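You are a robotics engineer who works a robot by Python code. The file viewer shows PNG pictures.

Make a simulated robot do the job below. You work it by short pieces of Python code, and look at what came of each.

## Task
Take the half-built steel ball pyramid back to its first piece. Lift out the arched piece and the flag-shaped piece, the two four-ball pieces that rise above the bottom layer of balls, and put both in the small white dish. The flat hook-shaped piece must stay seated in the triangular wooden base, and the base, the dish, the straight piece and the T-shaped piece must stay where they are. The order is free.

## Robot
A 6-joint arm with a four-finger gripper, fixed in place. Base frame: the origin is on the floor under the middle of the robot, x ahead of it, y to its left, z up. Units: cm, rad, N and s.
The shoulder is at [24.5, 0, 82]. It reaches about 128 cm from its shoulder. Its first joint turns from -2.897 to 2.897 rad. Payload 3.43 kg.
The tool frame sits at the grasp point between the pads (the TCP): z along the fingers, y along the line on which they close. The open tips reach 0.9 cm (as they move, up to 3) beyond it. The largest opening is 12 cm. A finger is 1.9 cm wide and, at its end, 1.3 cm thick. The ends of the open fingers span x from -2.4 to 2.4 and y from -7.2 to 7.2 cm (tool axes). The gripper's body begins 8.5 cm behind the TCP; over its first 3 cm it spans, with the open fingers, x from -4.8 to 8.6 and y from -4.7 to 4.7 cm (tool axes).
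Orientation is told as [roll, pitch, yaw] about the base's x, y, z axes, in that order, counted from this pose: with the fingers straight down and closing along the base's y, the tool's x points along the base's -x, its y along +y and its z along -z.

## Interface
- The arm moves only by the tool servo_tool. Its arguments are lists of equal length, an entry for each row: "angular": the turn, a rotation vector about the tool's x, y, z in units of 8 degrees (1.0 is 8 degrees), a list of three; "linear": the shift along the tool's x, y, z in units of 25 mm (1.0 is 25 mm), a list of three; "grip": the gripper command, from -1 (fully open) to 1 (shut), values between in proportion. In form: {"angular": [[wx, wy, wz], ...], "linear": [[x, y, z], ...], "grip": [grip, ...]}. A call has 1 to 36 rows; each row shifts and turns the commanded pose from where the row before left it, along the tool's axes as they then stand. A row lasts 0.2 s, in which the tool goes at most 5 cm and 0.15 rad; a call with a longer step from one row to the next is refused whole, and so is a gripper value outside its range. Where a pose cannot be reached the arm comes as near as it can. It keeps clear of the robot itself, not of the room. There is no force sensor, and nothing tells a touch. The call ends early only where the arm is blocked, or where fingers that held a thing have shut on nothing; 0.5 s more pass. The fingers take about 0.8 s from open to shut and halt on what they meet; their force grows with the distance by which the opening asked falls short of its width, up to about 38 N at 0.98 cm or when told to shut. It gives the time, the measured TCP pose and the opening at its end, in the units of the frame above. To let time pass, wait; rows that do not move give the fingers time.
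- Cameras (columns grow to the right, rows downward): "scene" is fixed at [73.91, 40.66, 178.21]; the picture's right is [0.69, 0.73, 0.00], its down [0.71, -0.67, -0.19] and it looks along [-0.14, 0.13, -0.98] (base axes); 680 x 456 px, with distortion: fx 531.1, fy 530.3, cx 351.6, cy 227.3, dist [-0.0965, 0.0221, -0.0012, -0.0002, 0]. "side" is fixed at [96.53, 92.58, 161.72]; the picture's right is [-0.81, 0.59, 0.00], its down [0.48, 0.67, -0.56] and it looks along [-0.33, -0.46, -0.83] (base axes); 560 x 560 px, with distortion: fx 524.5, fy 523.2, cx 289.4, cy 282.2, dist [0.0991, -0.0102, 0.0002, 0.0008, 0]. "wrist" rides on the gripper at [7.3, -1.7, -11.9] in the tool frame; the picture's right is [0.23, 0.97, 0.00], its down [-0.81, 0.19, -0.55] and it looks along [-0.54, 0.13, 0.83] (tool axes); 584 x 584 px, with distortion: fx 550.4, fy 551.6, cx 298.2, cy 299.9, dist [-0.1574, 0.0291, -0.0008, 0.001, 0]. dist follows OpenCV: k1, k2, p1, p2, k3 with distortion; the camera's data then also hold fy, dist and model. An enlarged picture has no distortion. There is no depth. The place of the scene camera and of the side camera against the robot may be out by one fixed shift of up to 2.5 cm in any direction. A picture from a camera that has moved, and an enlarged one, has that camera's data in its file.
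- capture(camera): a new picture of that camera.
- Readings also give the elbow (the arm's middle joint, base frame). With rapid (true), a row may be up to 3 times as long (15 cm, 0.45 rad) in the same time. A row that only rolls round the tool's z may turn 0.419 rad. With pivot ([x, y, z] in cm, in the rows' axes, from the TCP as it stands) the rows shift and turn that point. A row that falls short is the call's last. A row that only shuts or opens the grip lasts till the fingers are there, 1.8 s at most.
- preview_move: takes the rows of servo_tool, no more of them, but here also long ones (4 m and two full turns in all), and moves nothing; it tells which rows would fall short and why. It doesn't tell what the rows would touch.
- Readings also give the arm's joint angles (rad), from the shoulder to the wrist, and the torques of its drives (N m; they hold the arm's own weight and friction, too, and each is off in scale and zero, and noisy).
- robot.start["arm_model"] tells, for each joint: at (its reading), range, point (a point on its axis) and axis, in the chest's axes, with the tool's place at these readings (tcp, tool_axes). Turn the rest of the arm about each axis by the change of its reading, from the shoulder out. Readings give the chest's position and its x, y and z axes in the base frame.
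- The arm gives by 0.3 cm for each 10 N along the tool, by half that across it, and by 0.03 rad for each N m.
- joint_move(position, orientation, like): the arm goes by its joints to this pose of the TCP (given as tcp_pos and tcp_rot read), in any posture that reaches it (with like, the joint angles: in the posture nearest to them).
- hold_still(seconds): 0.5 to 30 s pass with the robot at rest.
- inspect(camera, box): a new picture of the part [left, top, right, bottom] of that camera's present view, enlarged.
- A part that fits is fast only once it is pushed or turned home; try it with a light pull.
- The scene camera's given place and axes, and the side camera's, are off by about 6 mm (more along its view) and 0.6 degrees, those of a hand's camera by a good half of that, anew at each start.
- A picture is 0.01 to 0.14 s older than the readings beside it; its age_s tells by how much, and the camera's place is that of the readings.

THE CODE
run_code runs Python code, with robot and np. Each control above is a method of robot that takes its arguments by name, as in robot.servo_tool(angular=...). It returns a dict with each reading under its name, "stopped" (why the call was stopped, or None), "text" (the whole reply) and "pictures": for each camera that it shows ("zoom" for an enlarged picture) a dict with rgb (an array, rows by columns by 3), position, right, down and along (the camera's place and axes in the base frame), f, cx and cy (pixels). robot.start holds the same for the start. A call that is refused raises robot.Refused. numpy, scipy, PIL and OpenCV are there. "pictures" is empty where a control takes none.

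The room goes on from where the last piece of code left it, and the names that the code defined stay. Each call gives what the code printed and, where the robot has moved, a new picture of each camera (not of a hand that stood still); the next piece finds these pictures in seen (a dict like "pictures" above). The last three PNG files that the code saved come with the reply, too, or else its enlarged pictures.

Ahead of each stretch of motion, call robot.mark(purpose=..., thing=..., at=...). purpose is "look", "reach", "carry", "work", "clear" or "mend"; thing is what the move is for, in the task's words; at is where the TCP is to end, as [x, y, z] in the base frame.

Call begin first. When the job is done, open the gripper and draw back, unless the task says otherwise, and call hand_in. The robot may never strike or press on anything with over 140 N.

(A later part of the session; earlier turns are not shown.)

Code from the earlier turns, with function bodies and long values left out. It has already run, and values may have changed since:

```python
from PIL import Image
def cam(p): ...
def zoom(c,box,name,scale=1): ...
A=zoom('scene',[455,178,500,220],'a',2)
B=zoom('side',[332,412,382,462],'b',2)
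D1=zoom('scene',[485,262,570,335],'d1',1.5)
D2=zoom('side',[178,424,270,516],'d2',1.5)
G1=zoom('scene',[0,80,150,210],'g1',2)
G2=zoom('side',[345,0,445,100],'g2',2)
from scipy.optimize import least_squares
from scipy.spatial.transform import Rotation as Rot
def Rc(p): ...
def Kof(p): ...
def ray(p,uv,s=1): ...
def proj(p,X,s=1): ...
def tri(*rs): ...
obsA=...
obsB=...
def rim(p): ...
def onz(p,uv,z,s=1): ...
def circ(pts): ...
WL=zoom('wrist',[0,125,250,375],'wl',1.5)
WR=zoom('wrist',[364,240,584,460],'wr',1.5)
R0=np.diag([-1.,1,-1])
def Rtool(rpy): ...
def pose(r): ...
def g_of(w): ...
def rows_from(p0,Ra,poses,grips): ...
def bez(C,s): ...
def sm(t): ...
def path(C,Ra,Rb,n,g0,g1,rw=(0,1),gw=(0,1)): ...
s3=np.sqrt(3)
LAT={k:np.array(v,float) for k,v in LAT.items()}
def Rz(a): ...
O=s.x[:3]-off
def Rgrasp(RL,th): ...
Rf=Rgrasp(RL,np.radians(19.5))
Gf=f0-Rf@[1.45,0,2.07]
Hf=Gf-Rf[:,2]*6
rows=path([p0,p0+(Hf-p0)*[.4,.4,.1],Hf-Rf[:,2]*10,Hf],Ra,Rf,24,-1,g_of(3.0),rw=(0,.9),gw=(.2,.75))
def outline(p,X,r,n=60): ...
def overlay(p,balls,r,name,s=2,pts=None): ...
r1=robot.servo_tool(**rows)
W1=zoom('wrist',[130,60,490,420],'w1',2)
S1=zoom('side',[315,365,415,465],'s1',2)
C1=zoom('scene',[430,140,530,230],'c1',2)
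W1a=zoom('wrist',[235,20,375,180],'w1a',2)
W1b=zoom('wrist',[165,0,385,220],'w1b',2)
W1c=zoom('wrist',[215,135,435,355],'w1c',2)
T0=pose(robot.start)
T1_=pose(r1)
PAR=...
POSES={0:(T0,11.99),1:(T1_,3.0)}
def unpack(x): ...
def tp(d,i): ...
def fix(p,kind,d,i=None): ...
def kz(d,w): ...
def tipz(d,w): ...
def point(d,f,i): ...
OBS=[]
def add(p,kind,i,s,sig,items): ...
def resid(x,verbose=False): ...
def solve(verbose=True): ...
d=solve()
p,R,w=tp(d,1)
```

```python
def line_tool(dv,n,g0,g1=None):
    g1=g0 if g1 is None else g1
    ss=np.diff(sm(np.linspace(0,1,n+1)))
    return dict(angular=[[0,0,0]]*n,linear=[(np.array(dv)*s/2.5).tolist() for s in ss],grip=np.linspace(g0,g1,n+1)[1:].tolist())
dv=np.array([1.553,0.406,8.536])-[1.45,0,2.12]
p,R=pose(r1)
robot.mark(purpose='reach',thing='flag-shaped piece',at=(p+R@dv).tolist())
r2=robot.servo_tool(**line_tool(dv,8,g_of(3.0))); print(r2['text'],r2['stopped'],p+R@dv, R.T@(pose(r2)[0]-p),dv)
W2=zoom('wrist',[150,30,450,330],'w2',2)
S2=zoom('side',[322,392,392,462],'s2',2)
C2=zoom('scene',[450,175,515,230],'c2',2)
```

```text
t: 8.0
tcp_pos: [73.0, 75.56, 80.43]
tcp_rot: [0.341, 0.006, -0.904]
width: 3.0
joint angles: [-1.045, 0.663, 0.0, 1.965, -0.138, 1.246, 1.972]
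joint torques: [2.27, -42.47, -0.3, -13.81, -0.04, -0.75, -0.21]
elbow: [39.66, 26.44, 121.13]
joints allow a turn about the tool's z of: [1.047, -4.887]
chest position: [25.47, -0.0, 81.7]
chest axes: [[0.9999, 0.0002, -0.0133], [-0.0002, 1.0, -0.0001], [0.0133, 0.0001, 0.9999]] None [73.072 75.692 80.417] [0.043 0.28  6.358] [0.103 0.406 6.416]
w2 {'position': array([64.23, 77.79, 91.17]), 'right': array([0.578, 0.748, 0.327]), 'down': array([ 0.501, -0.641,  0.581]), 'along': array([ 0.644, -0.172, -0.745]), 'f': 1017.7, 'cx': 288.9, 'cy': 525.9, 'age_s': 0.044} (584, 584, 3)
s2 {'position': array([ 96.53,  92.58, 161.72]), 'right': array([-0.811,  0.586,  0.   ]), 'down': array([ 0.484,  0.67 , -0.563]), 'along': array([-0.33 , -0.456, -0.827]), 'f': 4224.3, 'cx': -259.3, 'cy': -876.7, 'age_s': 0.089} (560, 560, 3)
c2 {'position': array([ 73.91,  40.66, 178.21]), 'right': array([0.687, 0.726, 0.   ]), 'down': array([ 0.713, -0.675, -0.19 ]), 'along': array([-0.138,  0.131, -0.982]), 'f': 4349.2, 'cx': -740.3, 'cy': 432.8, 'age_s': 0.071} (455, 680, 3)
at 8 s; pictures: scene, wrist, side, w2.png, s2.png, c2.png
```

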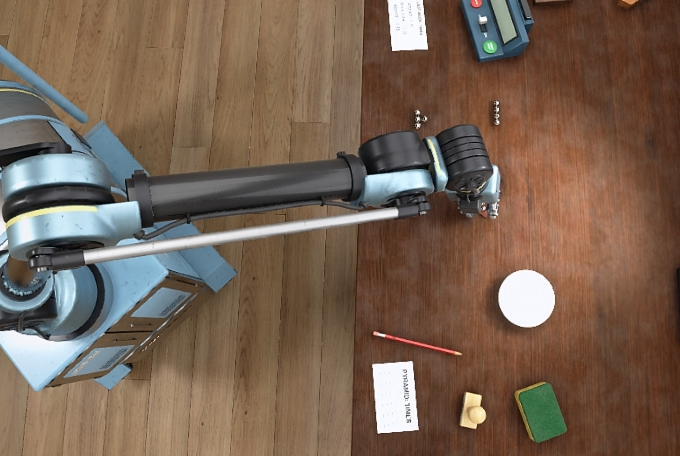

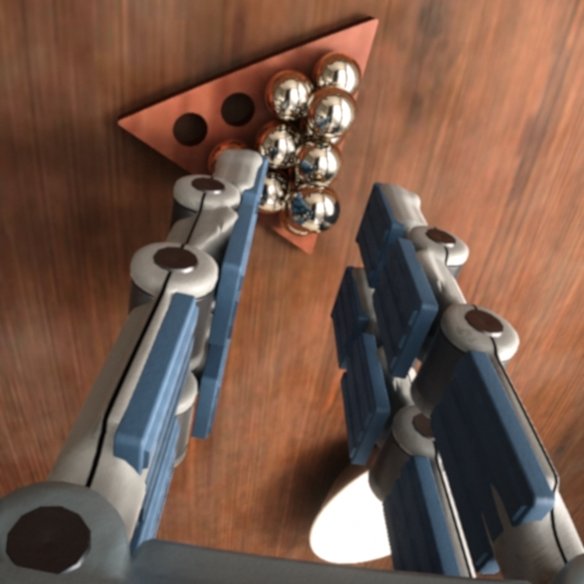

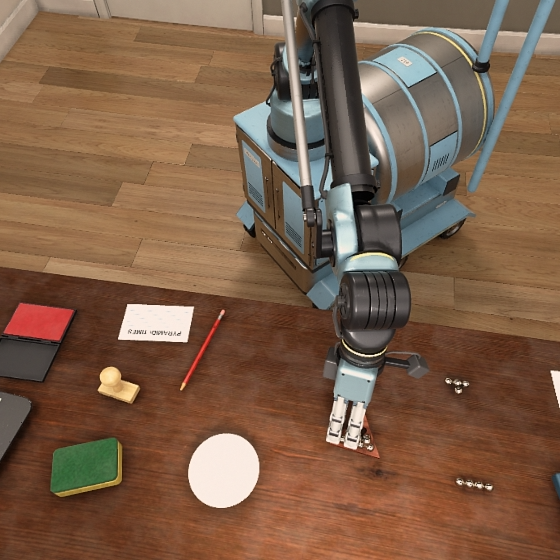

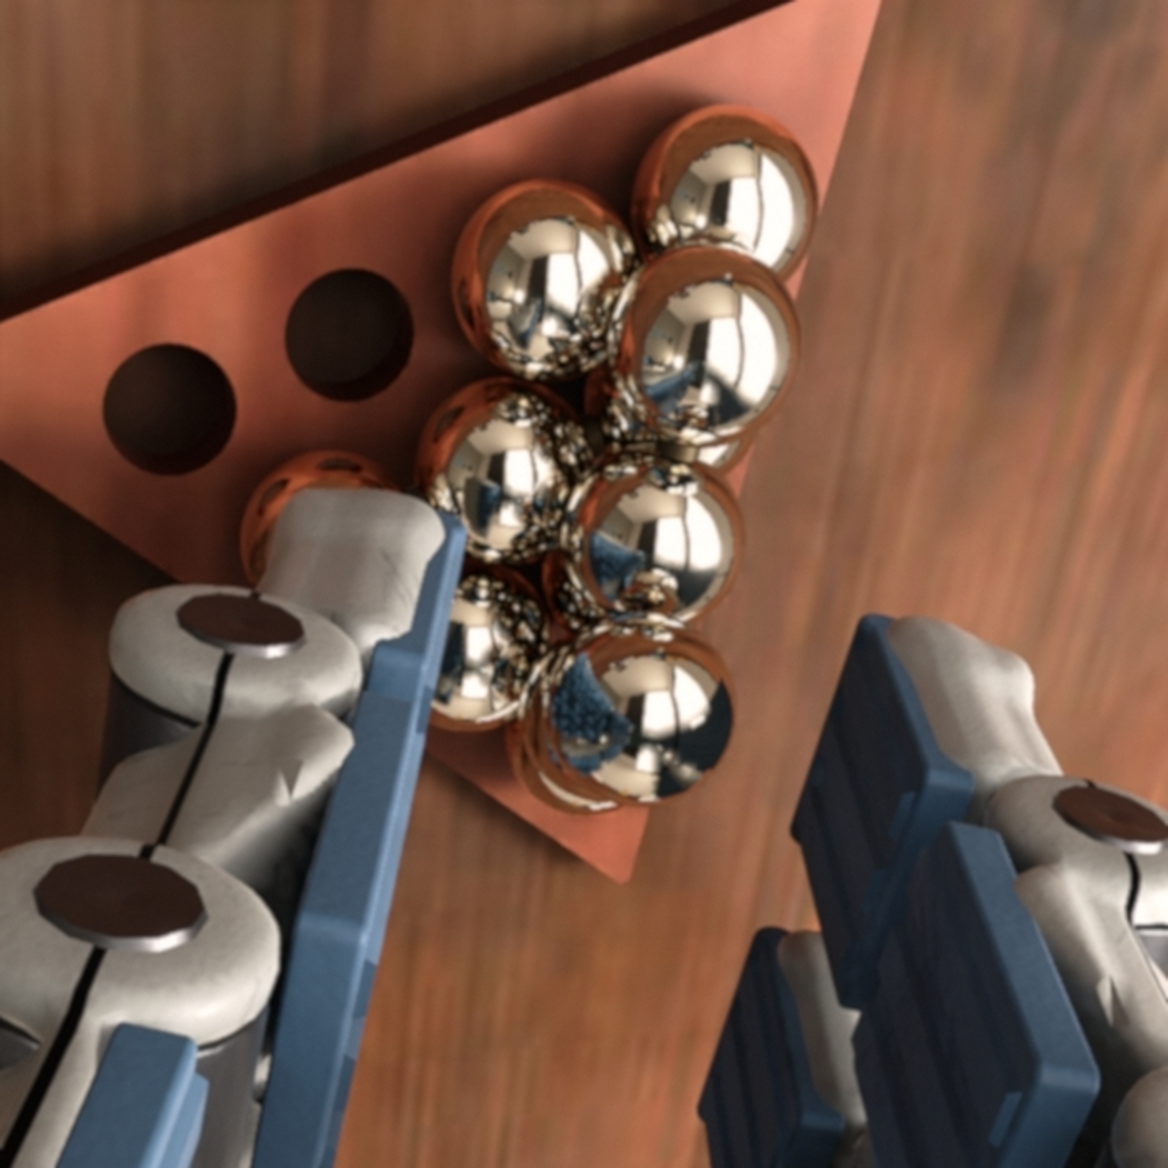

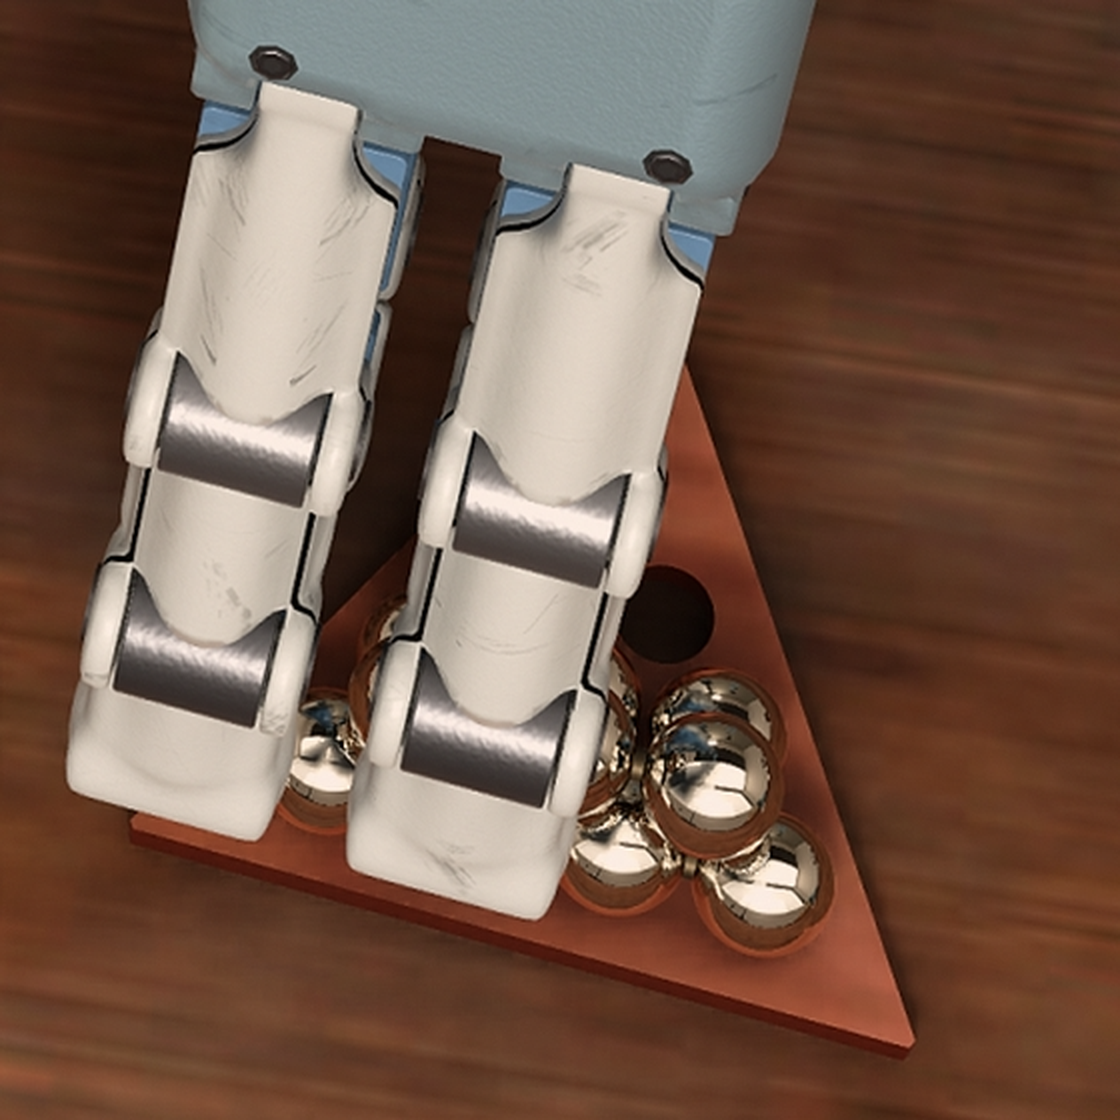

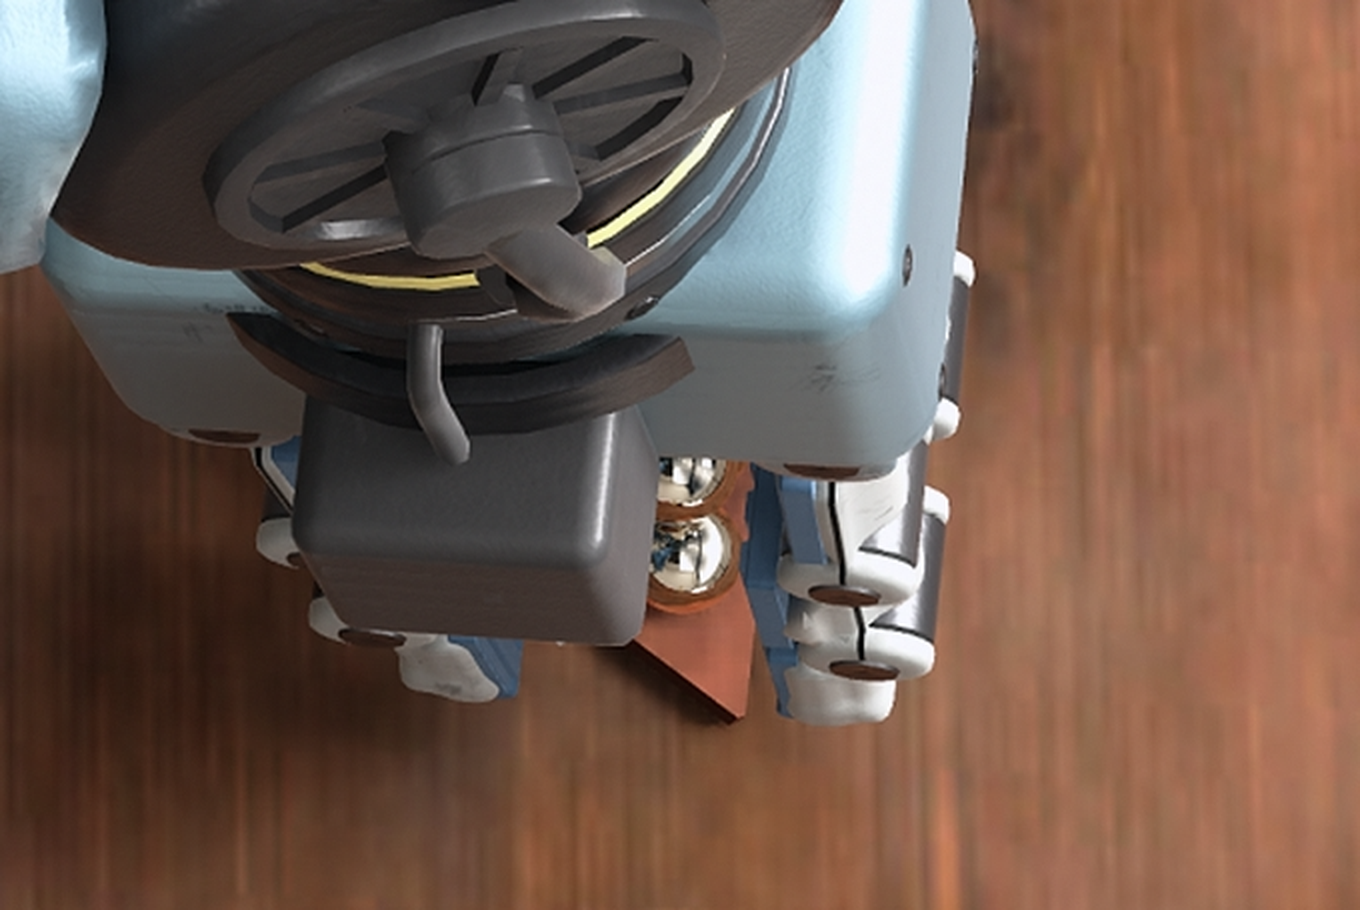

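```python
def addpose(i,r):
    POSES[i]=(pose(r),r['width']); PAR['T%d'%i]=([0,0,0],.05); PAR['Q%d'%i]=([0,0,0],.003)
addpose(2,r2)
add(W2,'w',2,2,2,[(('hole','c1'),(349,334.5)),(('hole','d0'),(169.5,409)),(('cor','a0'),(624,882))])
add(W2,'w',2,2,3,[(('ball','b2'),(545,280)),(('ball','a3'),(725,204)),(('ball','e2'),(706,346)),(('ball','f0'),(638,714)),(('ball','e1'),(655,545))])
add(C2,'c',2,2,3,[(('kn',1,-1),(843,595)),(('di',1,-1),(864,670)),(('di',-1,-1),(371,637)),(('base',1,-1),(822,470)),(('base',-1,-1),(222,436))])
add(S2,'s',2,2,6,[(('kn',1,2),(541,519)),(('di',1,2),(489,744)),(('kn',1,-2),(245,438)),(('di',1,-2),(196,664))])
PAR.update(ti0=([0],.03),ti1=([0],.03),tpy=([0],.1),tpx=([0],.1),rnd=([0],.05),cz=([0],.15),z1=([0],.04))
def point(d,f,i):
    if f[0]=='ball': return d['O']+Rz(d['yaw'])@(LAT[f[1]]*d['pit']+(d['df'] if f[1]=='f0' else 0))
    if f[0]=='hole': return d['O']+Rz(d['yaw'])@(LAT[f[1]]*d['pit']+[0,0,d['pz']])
    if f[0]=='cor':
        c=LAT['b1'];e=(LAT[f[1]]-c)/s3; return d['O']+Rz(d['yaw'])@(c*d['pit']+e*d['cd']+[0,0,d['pz']])
    p,R,w=tp(d,i); sy=f[1]; ti=d['ti0'] if i==0 else d['ti1']
    if f[0] in('tip','top'):
        x={2:d['xo']-d['rnd'],1:d['xi']+d['rnd'],-1:-d['xi']-d['rnd'],-2:-d['xo']+d['rnd']}[f[2]]; t=f[0]=='top'
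        X=[x+t*d['tpx'],sy*(w/2+d['py']+t*d['tpy']),tipz(d,w)-t*d['pl']]
    else:
        x=f[2]*d['xc'] if abs(f[2])==1 else np.sign(f[2])*(d['xo']+d['xi'])/2
        X={'base':[x,sy*d['yb'],d['zb']],'kn':[x,sy*(w/2+d['dk']),kz(d,w)],'di':[x,sy*(w/2+d['dd']),kz(d,w)+d['lm']]}[f[0]]
        if abs(f[2])==2: X[2]+=d['cz']
    X=np.array(X)
    if f[0]!='base': X[1]+=sy*ti*(X[2]-tipz(d,w)+1.3); X[2]+=d['z1']*(i>0)
    return p+R@X
d=solve()
p,R,w=tp(d,2)
for k in('f0','e0','e1'): print(k,R.T@(point(d,('ball',k),2)-p))
print(tipz(d,3)+d['z1'],tipz(d,1.35)+d['z1'])
for r,Wp in((robot.start,WL),(r1,W1),(r2,W2)):
    p,R=pose(r); print(R.T@(Wp['position']-p), (R.T@Rc(Wp)).ravel())
```

```text
c 0 [ 0.2  0.4  0.4  0.4  0.3  1.2  1.1  0.5  1.8 -0.6 -0.8 -1.5 -0.8  1.4 -0.4  0.4  0.4 -0.5  0.3 -0.5  0.1 -1.4 -1.4  0.9]
s 0 [-1.6  0.8  1.5  0.3  1.7  0.1  0.   0.2  0.4  3.3 -0.4 -2.2 -1.7 -2.1  0.1 -0.8  0.4  1.3  0.4  0.  -0.3  0.4]
w 0 [ 0.3  5.4  0.6 -0.7  1.4  3.4  1.1 -2.3 -4.7 -2.6  0.2  4.1  2.3 -1.3  1.5  3.3]
w 0 [-5.   4.4 -2.6 -0.4 -2.9  4.7 -0.4 -1.2 -4.6 -2.1 -7.2  3.3  0.4  3.1]
c 0 [-0.4 -0.9 -0.3  0.3  0.9 -0.4  0.6  0.1 -0.7  0.4 -0.5  0.5]
s 0 [ 0.8 -0.2 -0.7 -0.2  1.4  1.4  0.1  0.2 -0.6  0.9 -0.7 -1.3 -0.5 -0.9]
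w 1 [ 0.5 -4.2  1.2 -4.4  4.  -2.8  3.   0.5  2.9 -3.4  4.7 -7.7  3.5  1.8  2.2 -2.2]
w 1 [ 2.4  1.  -2.1 -1.5  6.9 -0.6]
c 1 [-0.7 -0.4 -0.1 -0.9  2.  -1.3  0.4  0.3 -0.3  1. ]
s 1 [-0.9  0.6 -1.3  1.   2.   3.3  4.7  2.3]
w 1 [-0.4  0.4 -0.7  0.9  0.4 -0.7  1.2  1.8 -0.3 -0.6]
w 1 [ 0.1  0.2  0.4 -1.2 -1.4 -1.   2.2 -0.8 -1.6 -0.6  1.5 -1.2 -1.3 -0.5  2.2 -0.9]
w 2 [-0.5  0.2 -1.7 -0.6 -0.8  1.7]
w 2 [ 0.  -0.2 -1.   2.6  0.5  1.7  2.3 -1.1 -0.6 -2.7]
c 2 [-1.4 -0.3 -3.9 -0.  -1.9  0.9  0.5 -0.4  2.1 -0.8]
s 2 [-3.7 -2.3 -6.9 -9.1 -1.4 -0.5  0.3 -7.4]
wt [-0.127 -0.157  0.1  ] [0.038 0.047 0.047]
wr [ 0.007 -0.001 -0.001] [0.003 0.002 0.001]
ct [ 0.131 -0.248 -0.043] [0.368 0.371 0.362]
cr [-0.002 -0.006 -0.004] [0.002 0.002 0.001]
st [-0.144  0.043  0.159] [0.369 0.369 0.364]
sr [-0.001 -0.003  0.002] [0.002 0.002 0.001]
sh [ 0.077  1.209 -0.61 ] [0.385 0.382 0.375]
O [74.223 76.598 75.976] [0.047 0.042 0.07 ]
yaw 2.2365 0.002
pit 1.4919 0.004
pz -0.4644 0.016
cd 4.6091 0.011
df [-0.118 -0.089 -0.01 ] [0.011 0.012 0.026]
xo 2.3397 0.032
xi 0.4476 0.031
zt 0.8946 0.039
pl 2.659 0.054
py 0.0379 0.017
L 5.2615 0.046
yb 3.0982 0.014
zb -8.8779 0.062
dk 1.183 0.052
dd 1.1971 0.023
lm 3.3867 0.026
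xc 2.4571 0.024
T0 [ 0.005  0.013 -0.018] [0.048 0.048 0.05 ]
T1 [-0.033 -0.028  0.037] [0.037 0.036 0.042]
Q0 [ 0.002  0.001 -0.002] [0.002 0.003 0.002]
Q1 [ 0.001 -0.001  0.001] [0.002 0.002 0.002]
T2 [ 0.027  0.013 -0.017] [0.039 0.037 0.042]
Q2 [-0.004  0.     0.002] [0.002 0.002 0.002]
ti0 -0.0267 0.011
ti1 -0.0306 0.01
tpy 0.0271 0.038
tpx 0.0266 0.036
rnd 0.0068 0.031
cz 0.481 0.079
z1 -0.0394 0.04
f0 [1.433 0.092 2.167]
e0 [0.801 0.012 3.418]
e1 [2.293 0.015 3.423]
2.783978705286624 2.6521302015043213
[  7.313  -1.66  -11.845] [ 0.23  -0.81  -0.539  0.973  0.193  0.126  0.002 -0.554  0.833]
[  7.191  -1.704 -11.851] [ 0.231 -0.81  -0.539  0.973  0.192  0.128 -0.    -0.554  0.833]
[  7.241  -1.618 -11.924] [ 0.232 -0.81  -0.538  0.973  0.193  0.128  0.    -0.553  0.833]
at 8 s; pictures: none, as the robot has not moved
```

```python
p,R=pose(r2); dv=np.array([0,0.07,0.1])
robot.mark(purpose='reach',thing='flag-shaped piece',at=(p+R@dv).tolist())
ws=[2.5,2.0,1.6,1.2,0.75,0.75]
r3=robot.servo_tool(angular=[[0,0,0]]*6,linear=[(dv/5).tolist()]*2+[[0,0,0]]*4,grip=[g_of(w) for w in ws]); print(r3['text'],r3['stopped'])
W3=zoom('wrist',[150,30,450,330],'w3',2)
S3=zoom('side',[322,392,392,462],'s3',2)
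```

```text
t: 9.7
tcp_pos: [73.15, 75.72, 80.38]
tcp_rot: [0.338, 0.003, -0.903]
width: 1.39
joint angles: [-1.045, 0.668, 0.0, 1.963, -0.138, 1.25, 1.97]
joint torques: [2.94, -42.98, -0.66, -13.4, -0.1, -0.53, -0.17]
elbow: [40.01, 26.78, 121.11]
joints allow a turn about the tool's z of: [1.047, -4.887]
chest position: [25.47, -0.0, 81.7]
chest axes: [[0.9999, 0.0001, -0.0133], [-0.0001, 1.0, -0.0001], [0.0133, 0.0001, 0.9999]] None
w3 {'position': array([64.3 , 77.84, 90.97]), 'right': array([0.579, 0.748, 0.324]), 'down': array([ 0.501, -0.64 ,  0.583]), 'along': array([ 0.644, -0.175, -0.745]), 'f': 1017.7, 'cx': 288.9, 'cy': 525.9, 'age_s': 0.05} (584, 584, 3)
s3 {'position': array([ 96.53,  92.58, 161.72]), 'right': array([-0.811,  0.586,  0.   ]), 'down': array([ 0.484,  0.67 , -0.563]), 'along': array([-0.33 , -0.456, -0.827]), 'f': 4224.3, 'cx': -259.3, 'cy': -876.7, 'age_s': 0.063} (560, 560, 3)
at 10 s; pictures: scene, wrist, side, w3.png, s3.png
```

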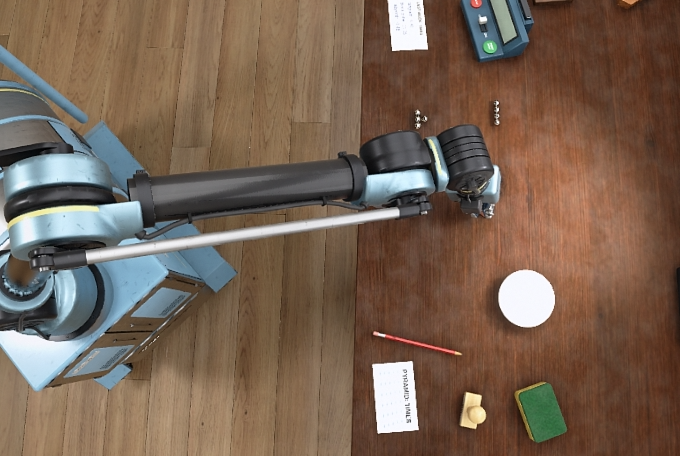

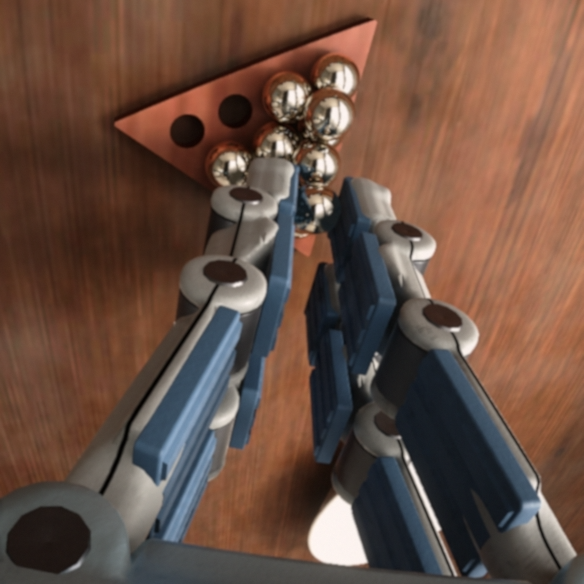

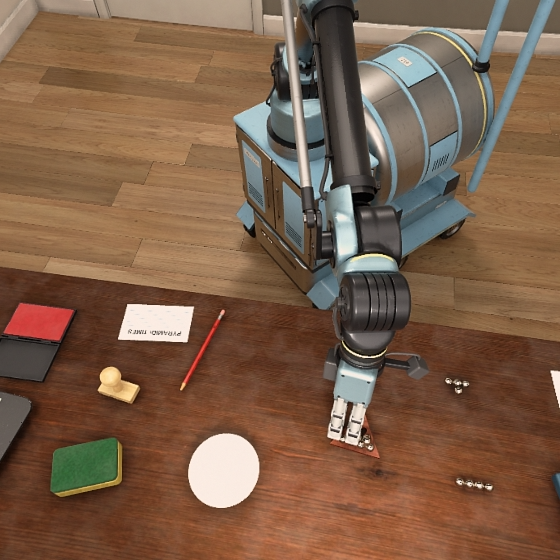

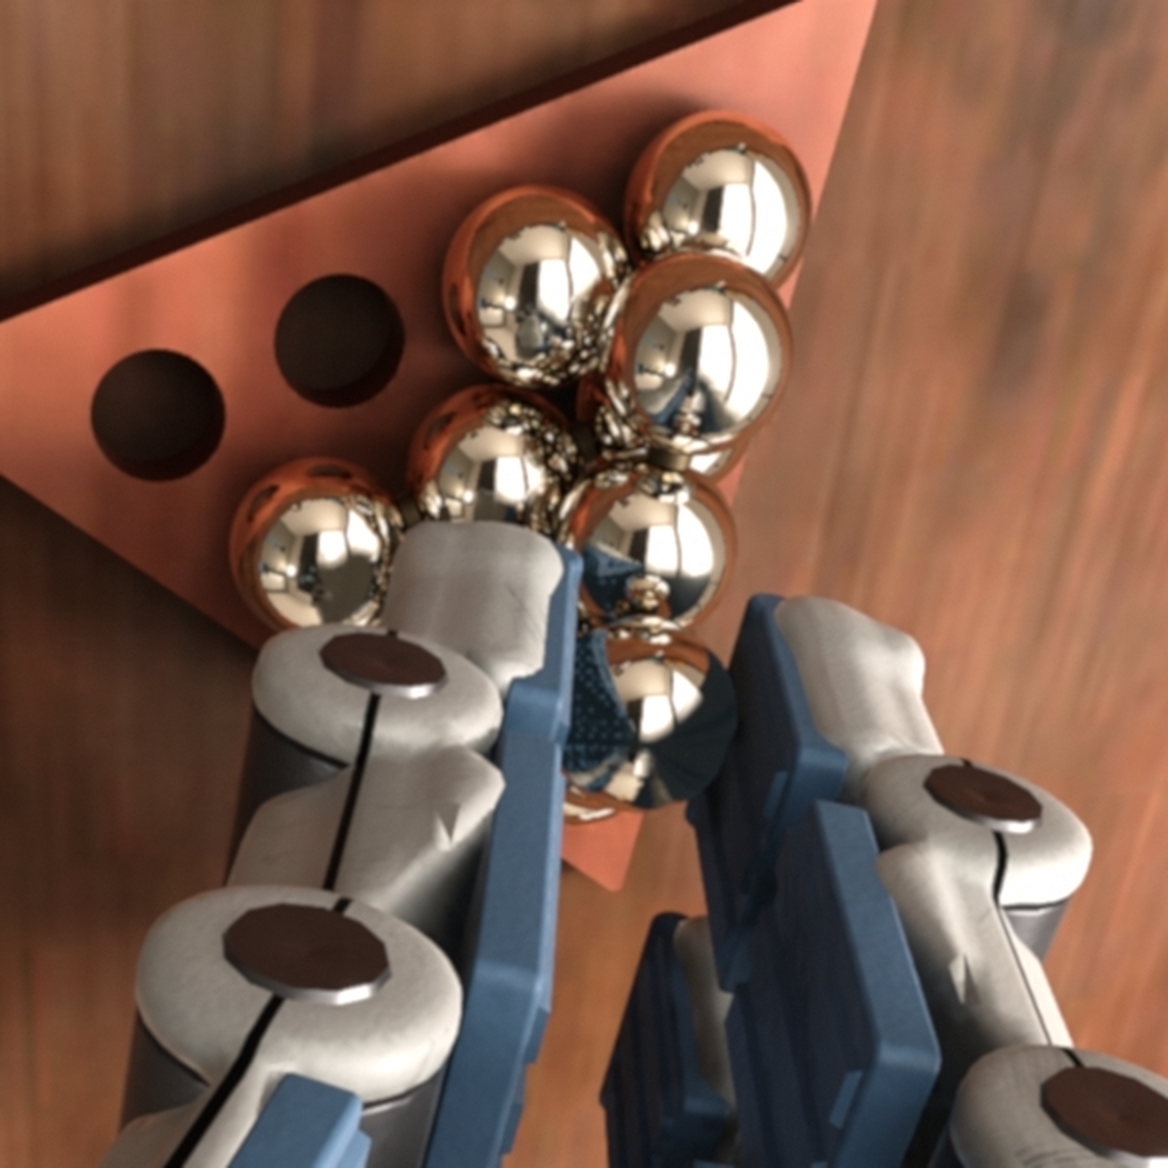

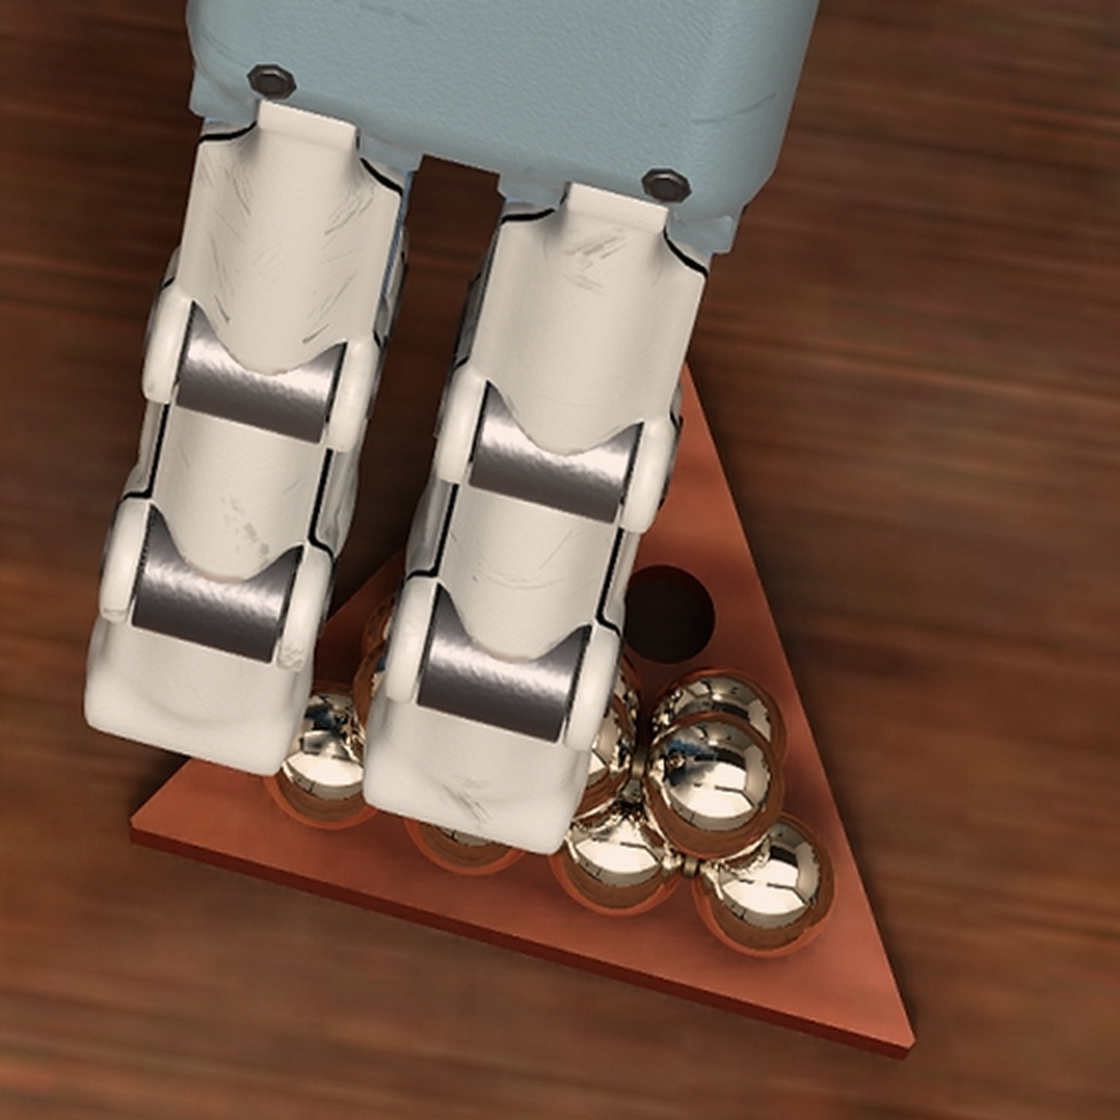

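```python
RL=Rz(d['yaw']);u,v,_=RL.T
p,R=pose(r3); dw=np.array([0,0,4.5])-0.5*u
robot.mark(purpose='carry',thing='flag-shaped piece',at=(p+dw).tolist())
r4=robot.servo_tool(**line_tool(R.T@dw,8,g_of(.75))); print(r4['text'],r4['stopped'])
W4=zoom('wrist',[150,0,450,300],'w4',2)
S4=zoom('side',[322,392,392,462],'s4',2)
C4=zoom('scene',[450,170,520,230],'c4',2)
```

```text
t: 11.6
tcp_pos: [73.55, 75.27, 84.83]
tcp_rot: [0.336, 0.003, -0.903]
width: 1.39
joint angles: [-1.038, 0.632, 0.0, 1.883, -0.136, 1.25, 1.965]
joint torques: [2.1, -42.17, -0.67, -14.12, -0.23, -0.69, -0.05]
elbow: [39.33, 25.19, 121.95]
joints allow a turn about the tool's z of: [1.047, -4.887]
chest position: [25.47, -0.0, 81.7]
chest axes: [[0.9999, 0.0001, -0.0133], [-0.0001, 1.0, -0.0001], [0.0133, 0.0001, 0.9999]] None
w4 {'position': array([64.71, 77.53, 95.46]), 'right': array([0.58 , 0.748, 0.323]), 'down': array([ 0.5  , -0.64 ,  0.583]), 'along': array([ 0.642, -0.177, -0.746]), 'f': 1007.6, 'cx': 288.9, 'cy': 583.1, 'age_s': 0.041} (584, 584, 3)
s4 {'position': array([ 96.53,  92.58, 161.72]), 'right': array([-0.811,  0.586,  0.   ]), 'down': array([ 0.484,  0.67 , -0.563]), 'along': array([-0.33 , -0.456, -0.827]), 'f': 4224.3, 'cx': -259.3, 'cy': -876.7, 'age_s': 0.053} (560, 560, 3)
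c4 {'position': array([ 73.91,  40.66, 178.21]), 'right': array([0.687, 0.726, 0.   ]), 'down': array([ 0.713, -0.675, -0.19 ]), 'along': array([-0.138,  0.131, -0.982]), 'f': 3981.0, 'cx': -668.2, 'cy': 434.1, 'age_s': 0.101} (455, 680, 3)
at 12 s; pictures: scene, wrist, side, w4.png, s4.png, c4.png
```

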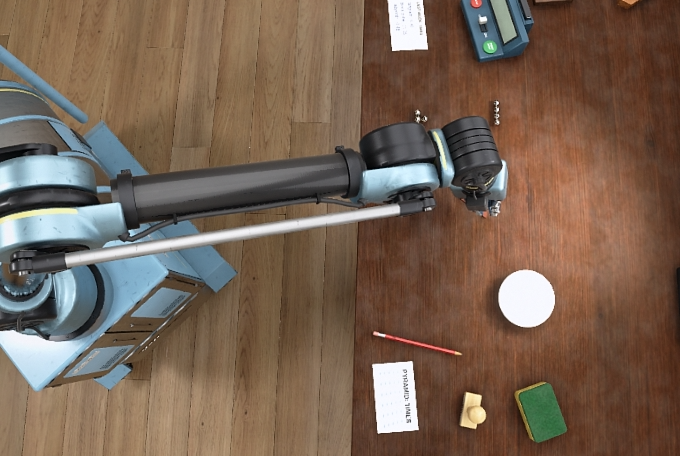

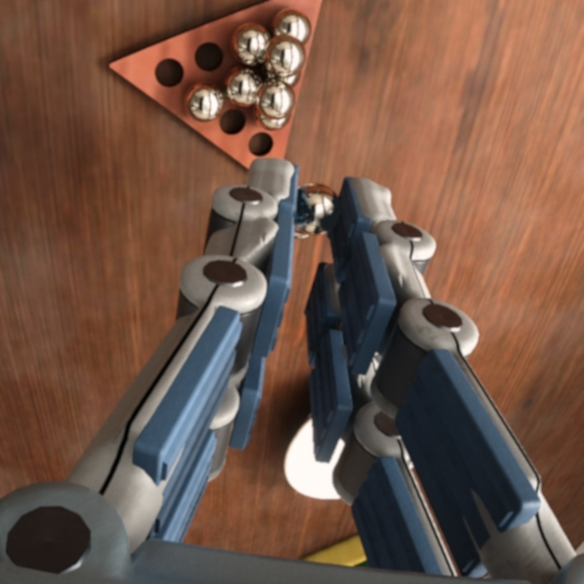

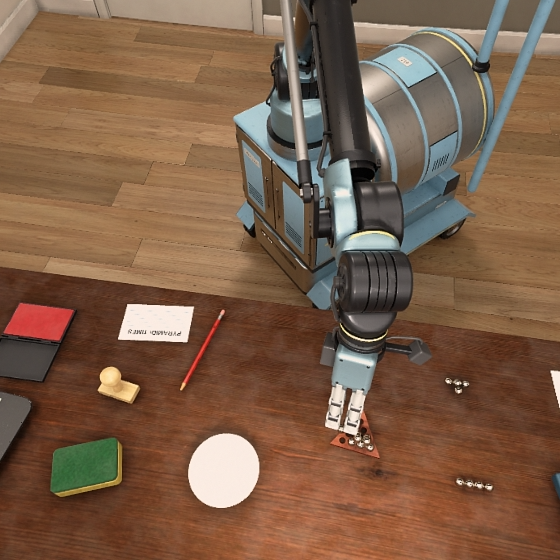

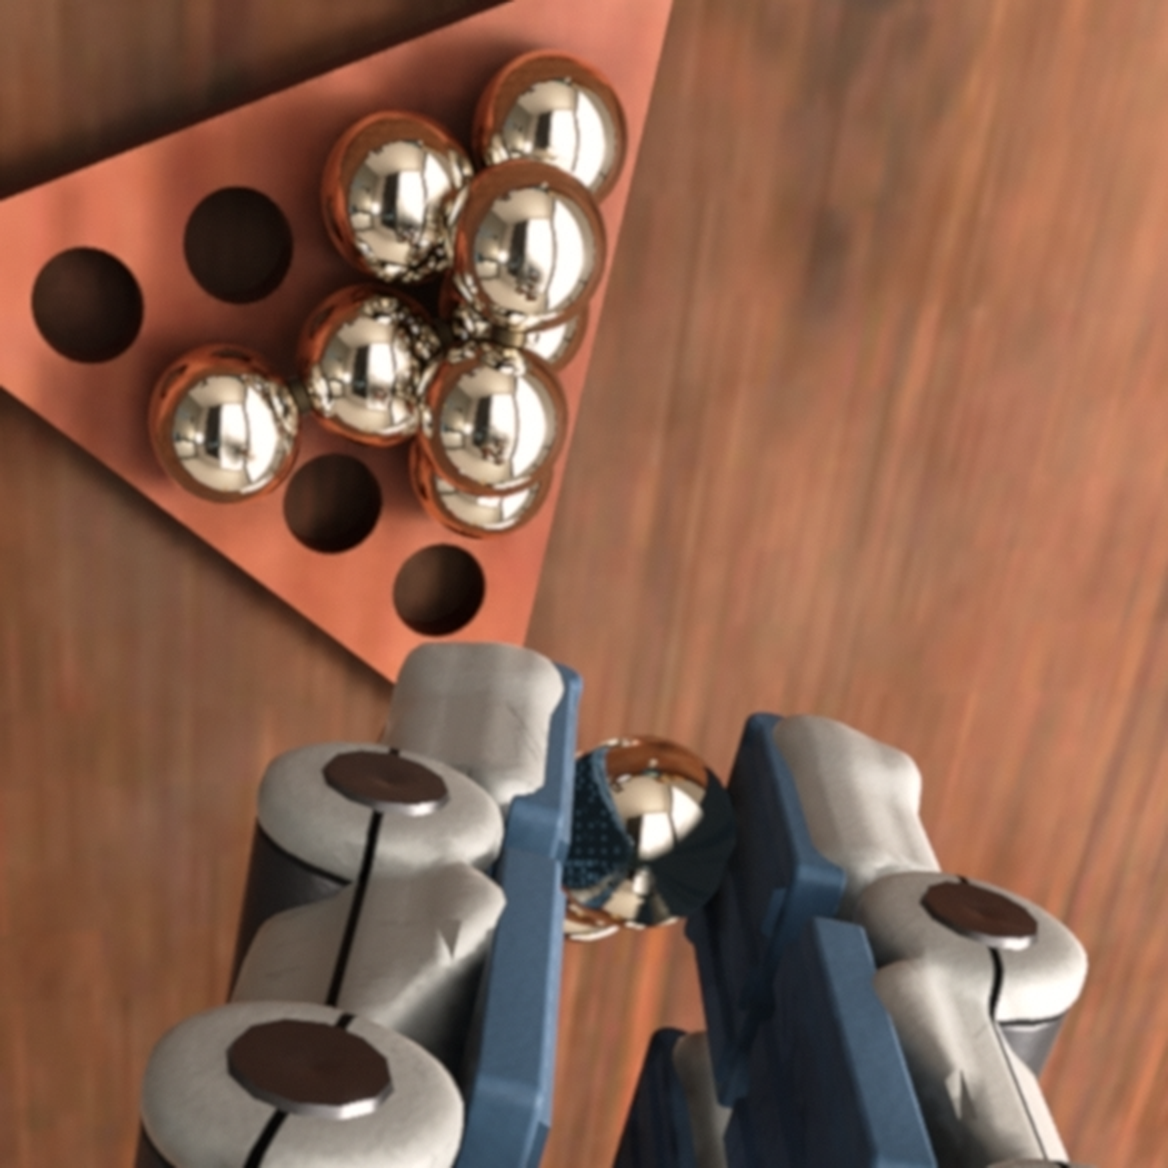

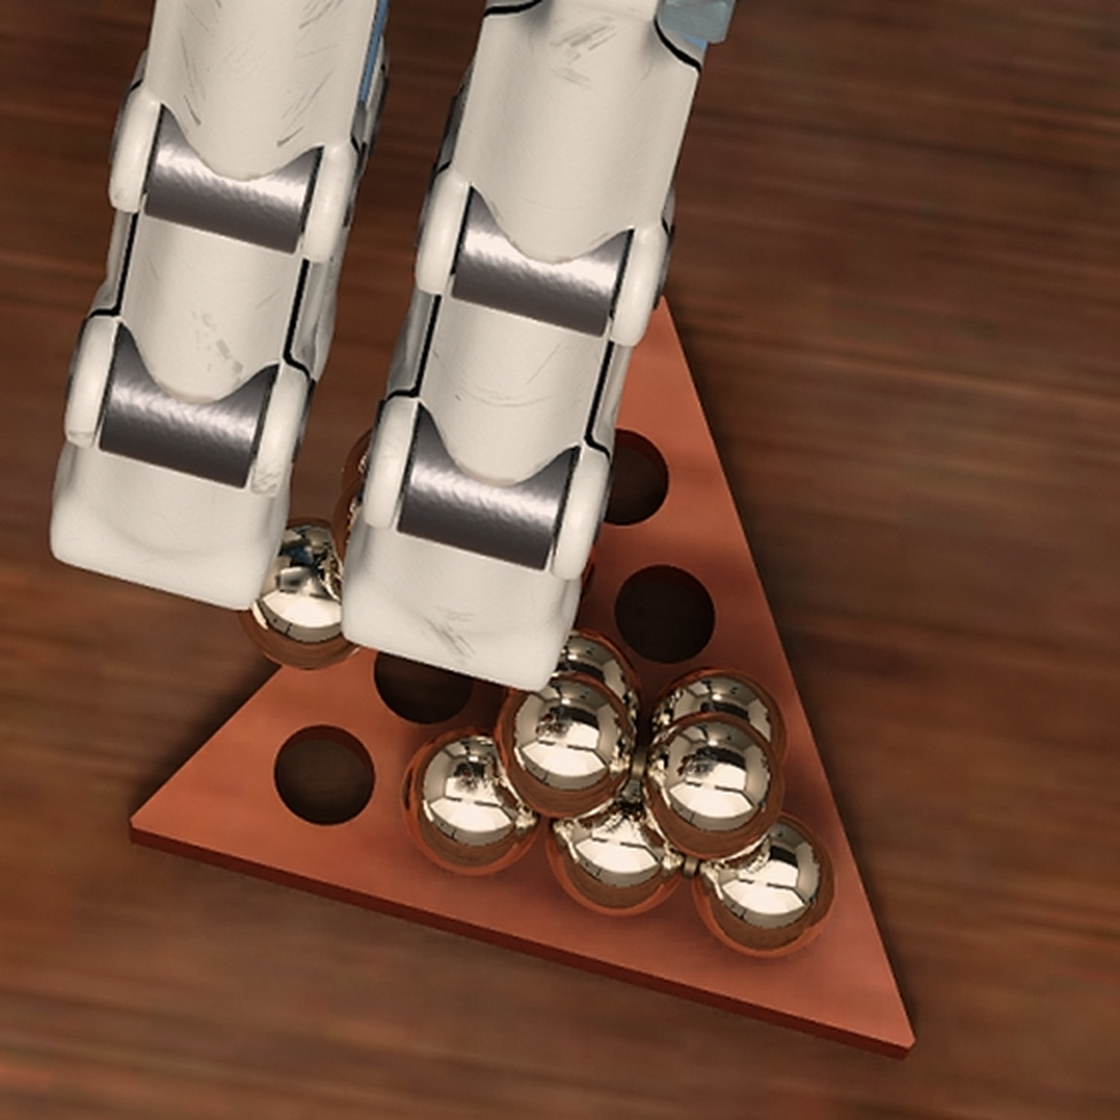

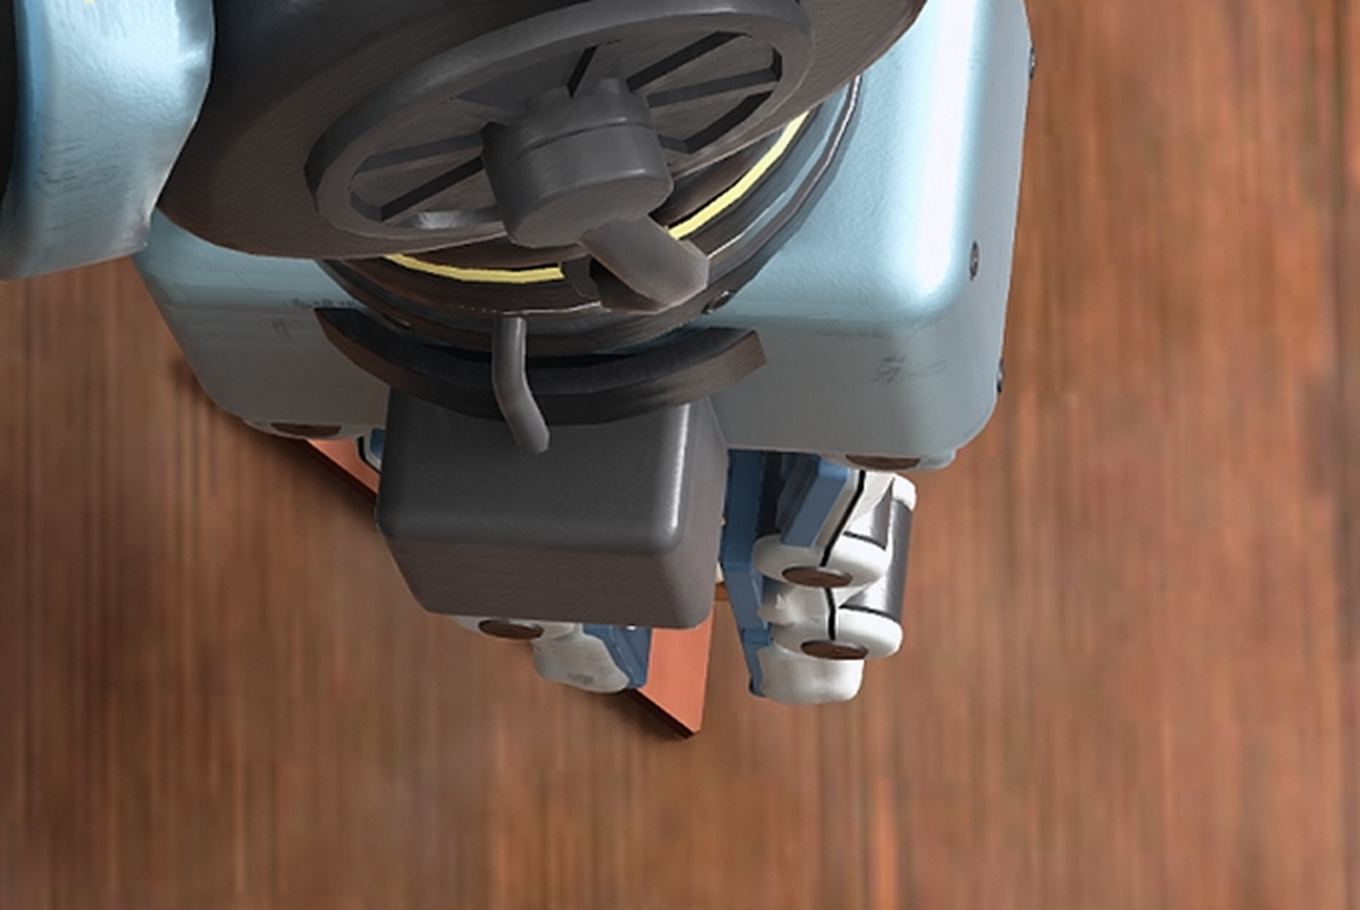

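```python
addpose(3,r3);addpose(4,r4)
add(W3,'w',3,2,2,[(('hole','c1'),(339,341)),(('hole','d0'),(158,415)),(('cor','a0'),(614,889))])
add(W3,'w',3,2,3,[(('ball','b2'),(536,286)),(('ball','a3'),(717,210)),(('ball','e2'),(698,353)),(('ball','c0'),(318,549))])
add(W4,'w',4,2,2,[(('hole','c1'),(238,245)),(('hole','d0'),(88,304.5)),(('hole','b0'),(333,503)),(('hole','a0'),(439,590))])
add(W4,'w',4,2,3,[(('ball','b2'),(398,197)),(('ball','a3'),(550,134)),(('ball','e2'),(529,246)),(('ball','c0'),(224,423)),(('ball','e1'),(494,417))])
add(S4,'s',4,2,2,[(('hole','a0'),(324,775.5)),(('hole','c1'),(664.5,614)),(('cor','a0'),(132,819)),(('cor','a3'),(913,1043))])
add(C4,'c',4,2,3,[(('base',1,-1),(883,462)),(('base',-1,-1),(306,429))])
d=solve(False); print(d['O'],d['yaw'],d['pit'],d['pz'],d['wt'],d['wr'])
Dc,Ds=fix(D1,'c',d),fix(D2,'s',d)
def fitc(views):
    def f(x): return np.concatenate([np.linalg.norm(np.array([onz(p,q,x[2],s) for q in qs])[:,:2]-x[:2],axis=1)-x[3] for p,qs,s in views])
    t=least_squares(f,[92,69,77,4]); return t.x,np.abs(t.fun).max()
print('rim',fitc([(Dc,rim(D1),1),(Ds,rim(D2),1)]))
print('floor',fitc([(Dc,[(450,186),(520,197),(585,245),(623,330),(608,420),(560,475)],1.5),(Ds,[(265,540),(330,608),(415,633),(520,603),(595,525),(618,430)],1.5)]))
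# table height from the base's lower corner
print('table',tri(ray(fix(A,'c',d),(860,881),2),ray(fix(S4,'s',d),(131,841),2)))
p,R,_=tp(d,3)
FL={k:R.T@(point(d,('ball',k),3)-p) for k in('a0','b0','e0','f0')};print(FL)
for p_,n in((D1,'e1'),(D2,'e2')):
    g=p_['rgb'][...,2].astype(float); lo,hi=np.percentile(g[g>150],[8,99.5])
    Image.fromarray(np.clip((g-lo)/(hi-lo)*255,0,255).astype(np.uint8)).resize((int(g.shape[1]*1.5),int(g.shape[0]*1.5)),Image.LANCZOS).save(n+'.png')
```

```text
[74.226 76.59  75.931] 2.2356610814115783 1.491786278927674 -0.46075187704004983 [-0.131 -0.18   0.088] [ 0.005 -0.    -0.001]
rim (array([92.183, 69.701, 77.461,  5.393]), np.float64(0.04141453226161751))
floor (array([92.132, 69.643, 75.875,  3.226]), np.float64(0.04062695859935417))
table (array([76.105, 75.859, 74.944]), [0.003, 0.003])
{'a0': array([-0.034, -0.24 ,  4.681]), 'b0': array([ 0.717, -1.456,  4.253]), 'e0': array([ 0.717, -0.238,  3.392]), 'f0': array([ 1.348, -0.15 ,  2.142])}
at 12 s; pictures: e1.png, e2.png
```

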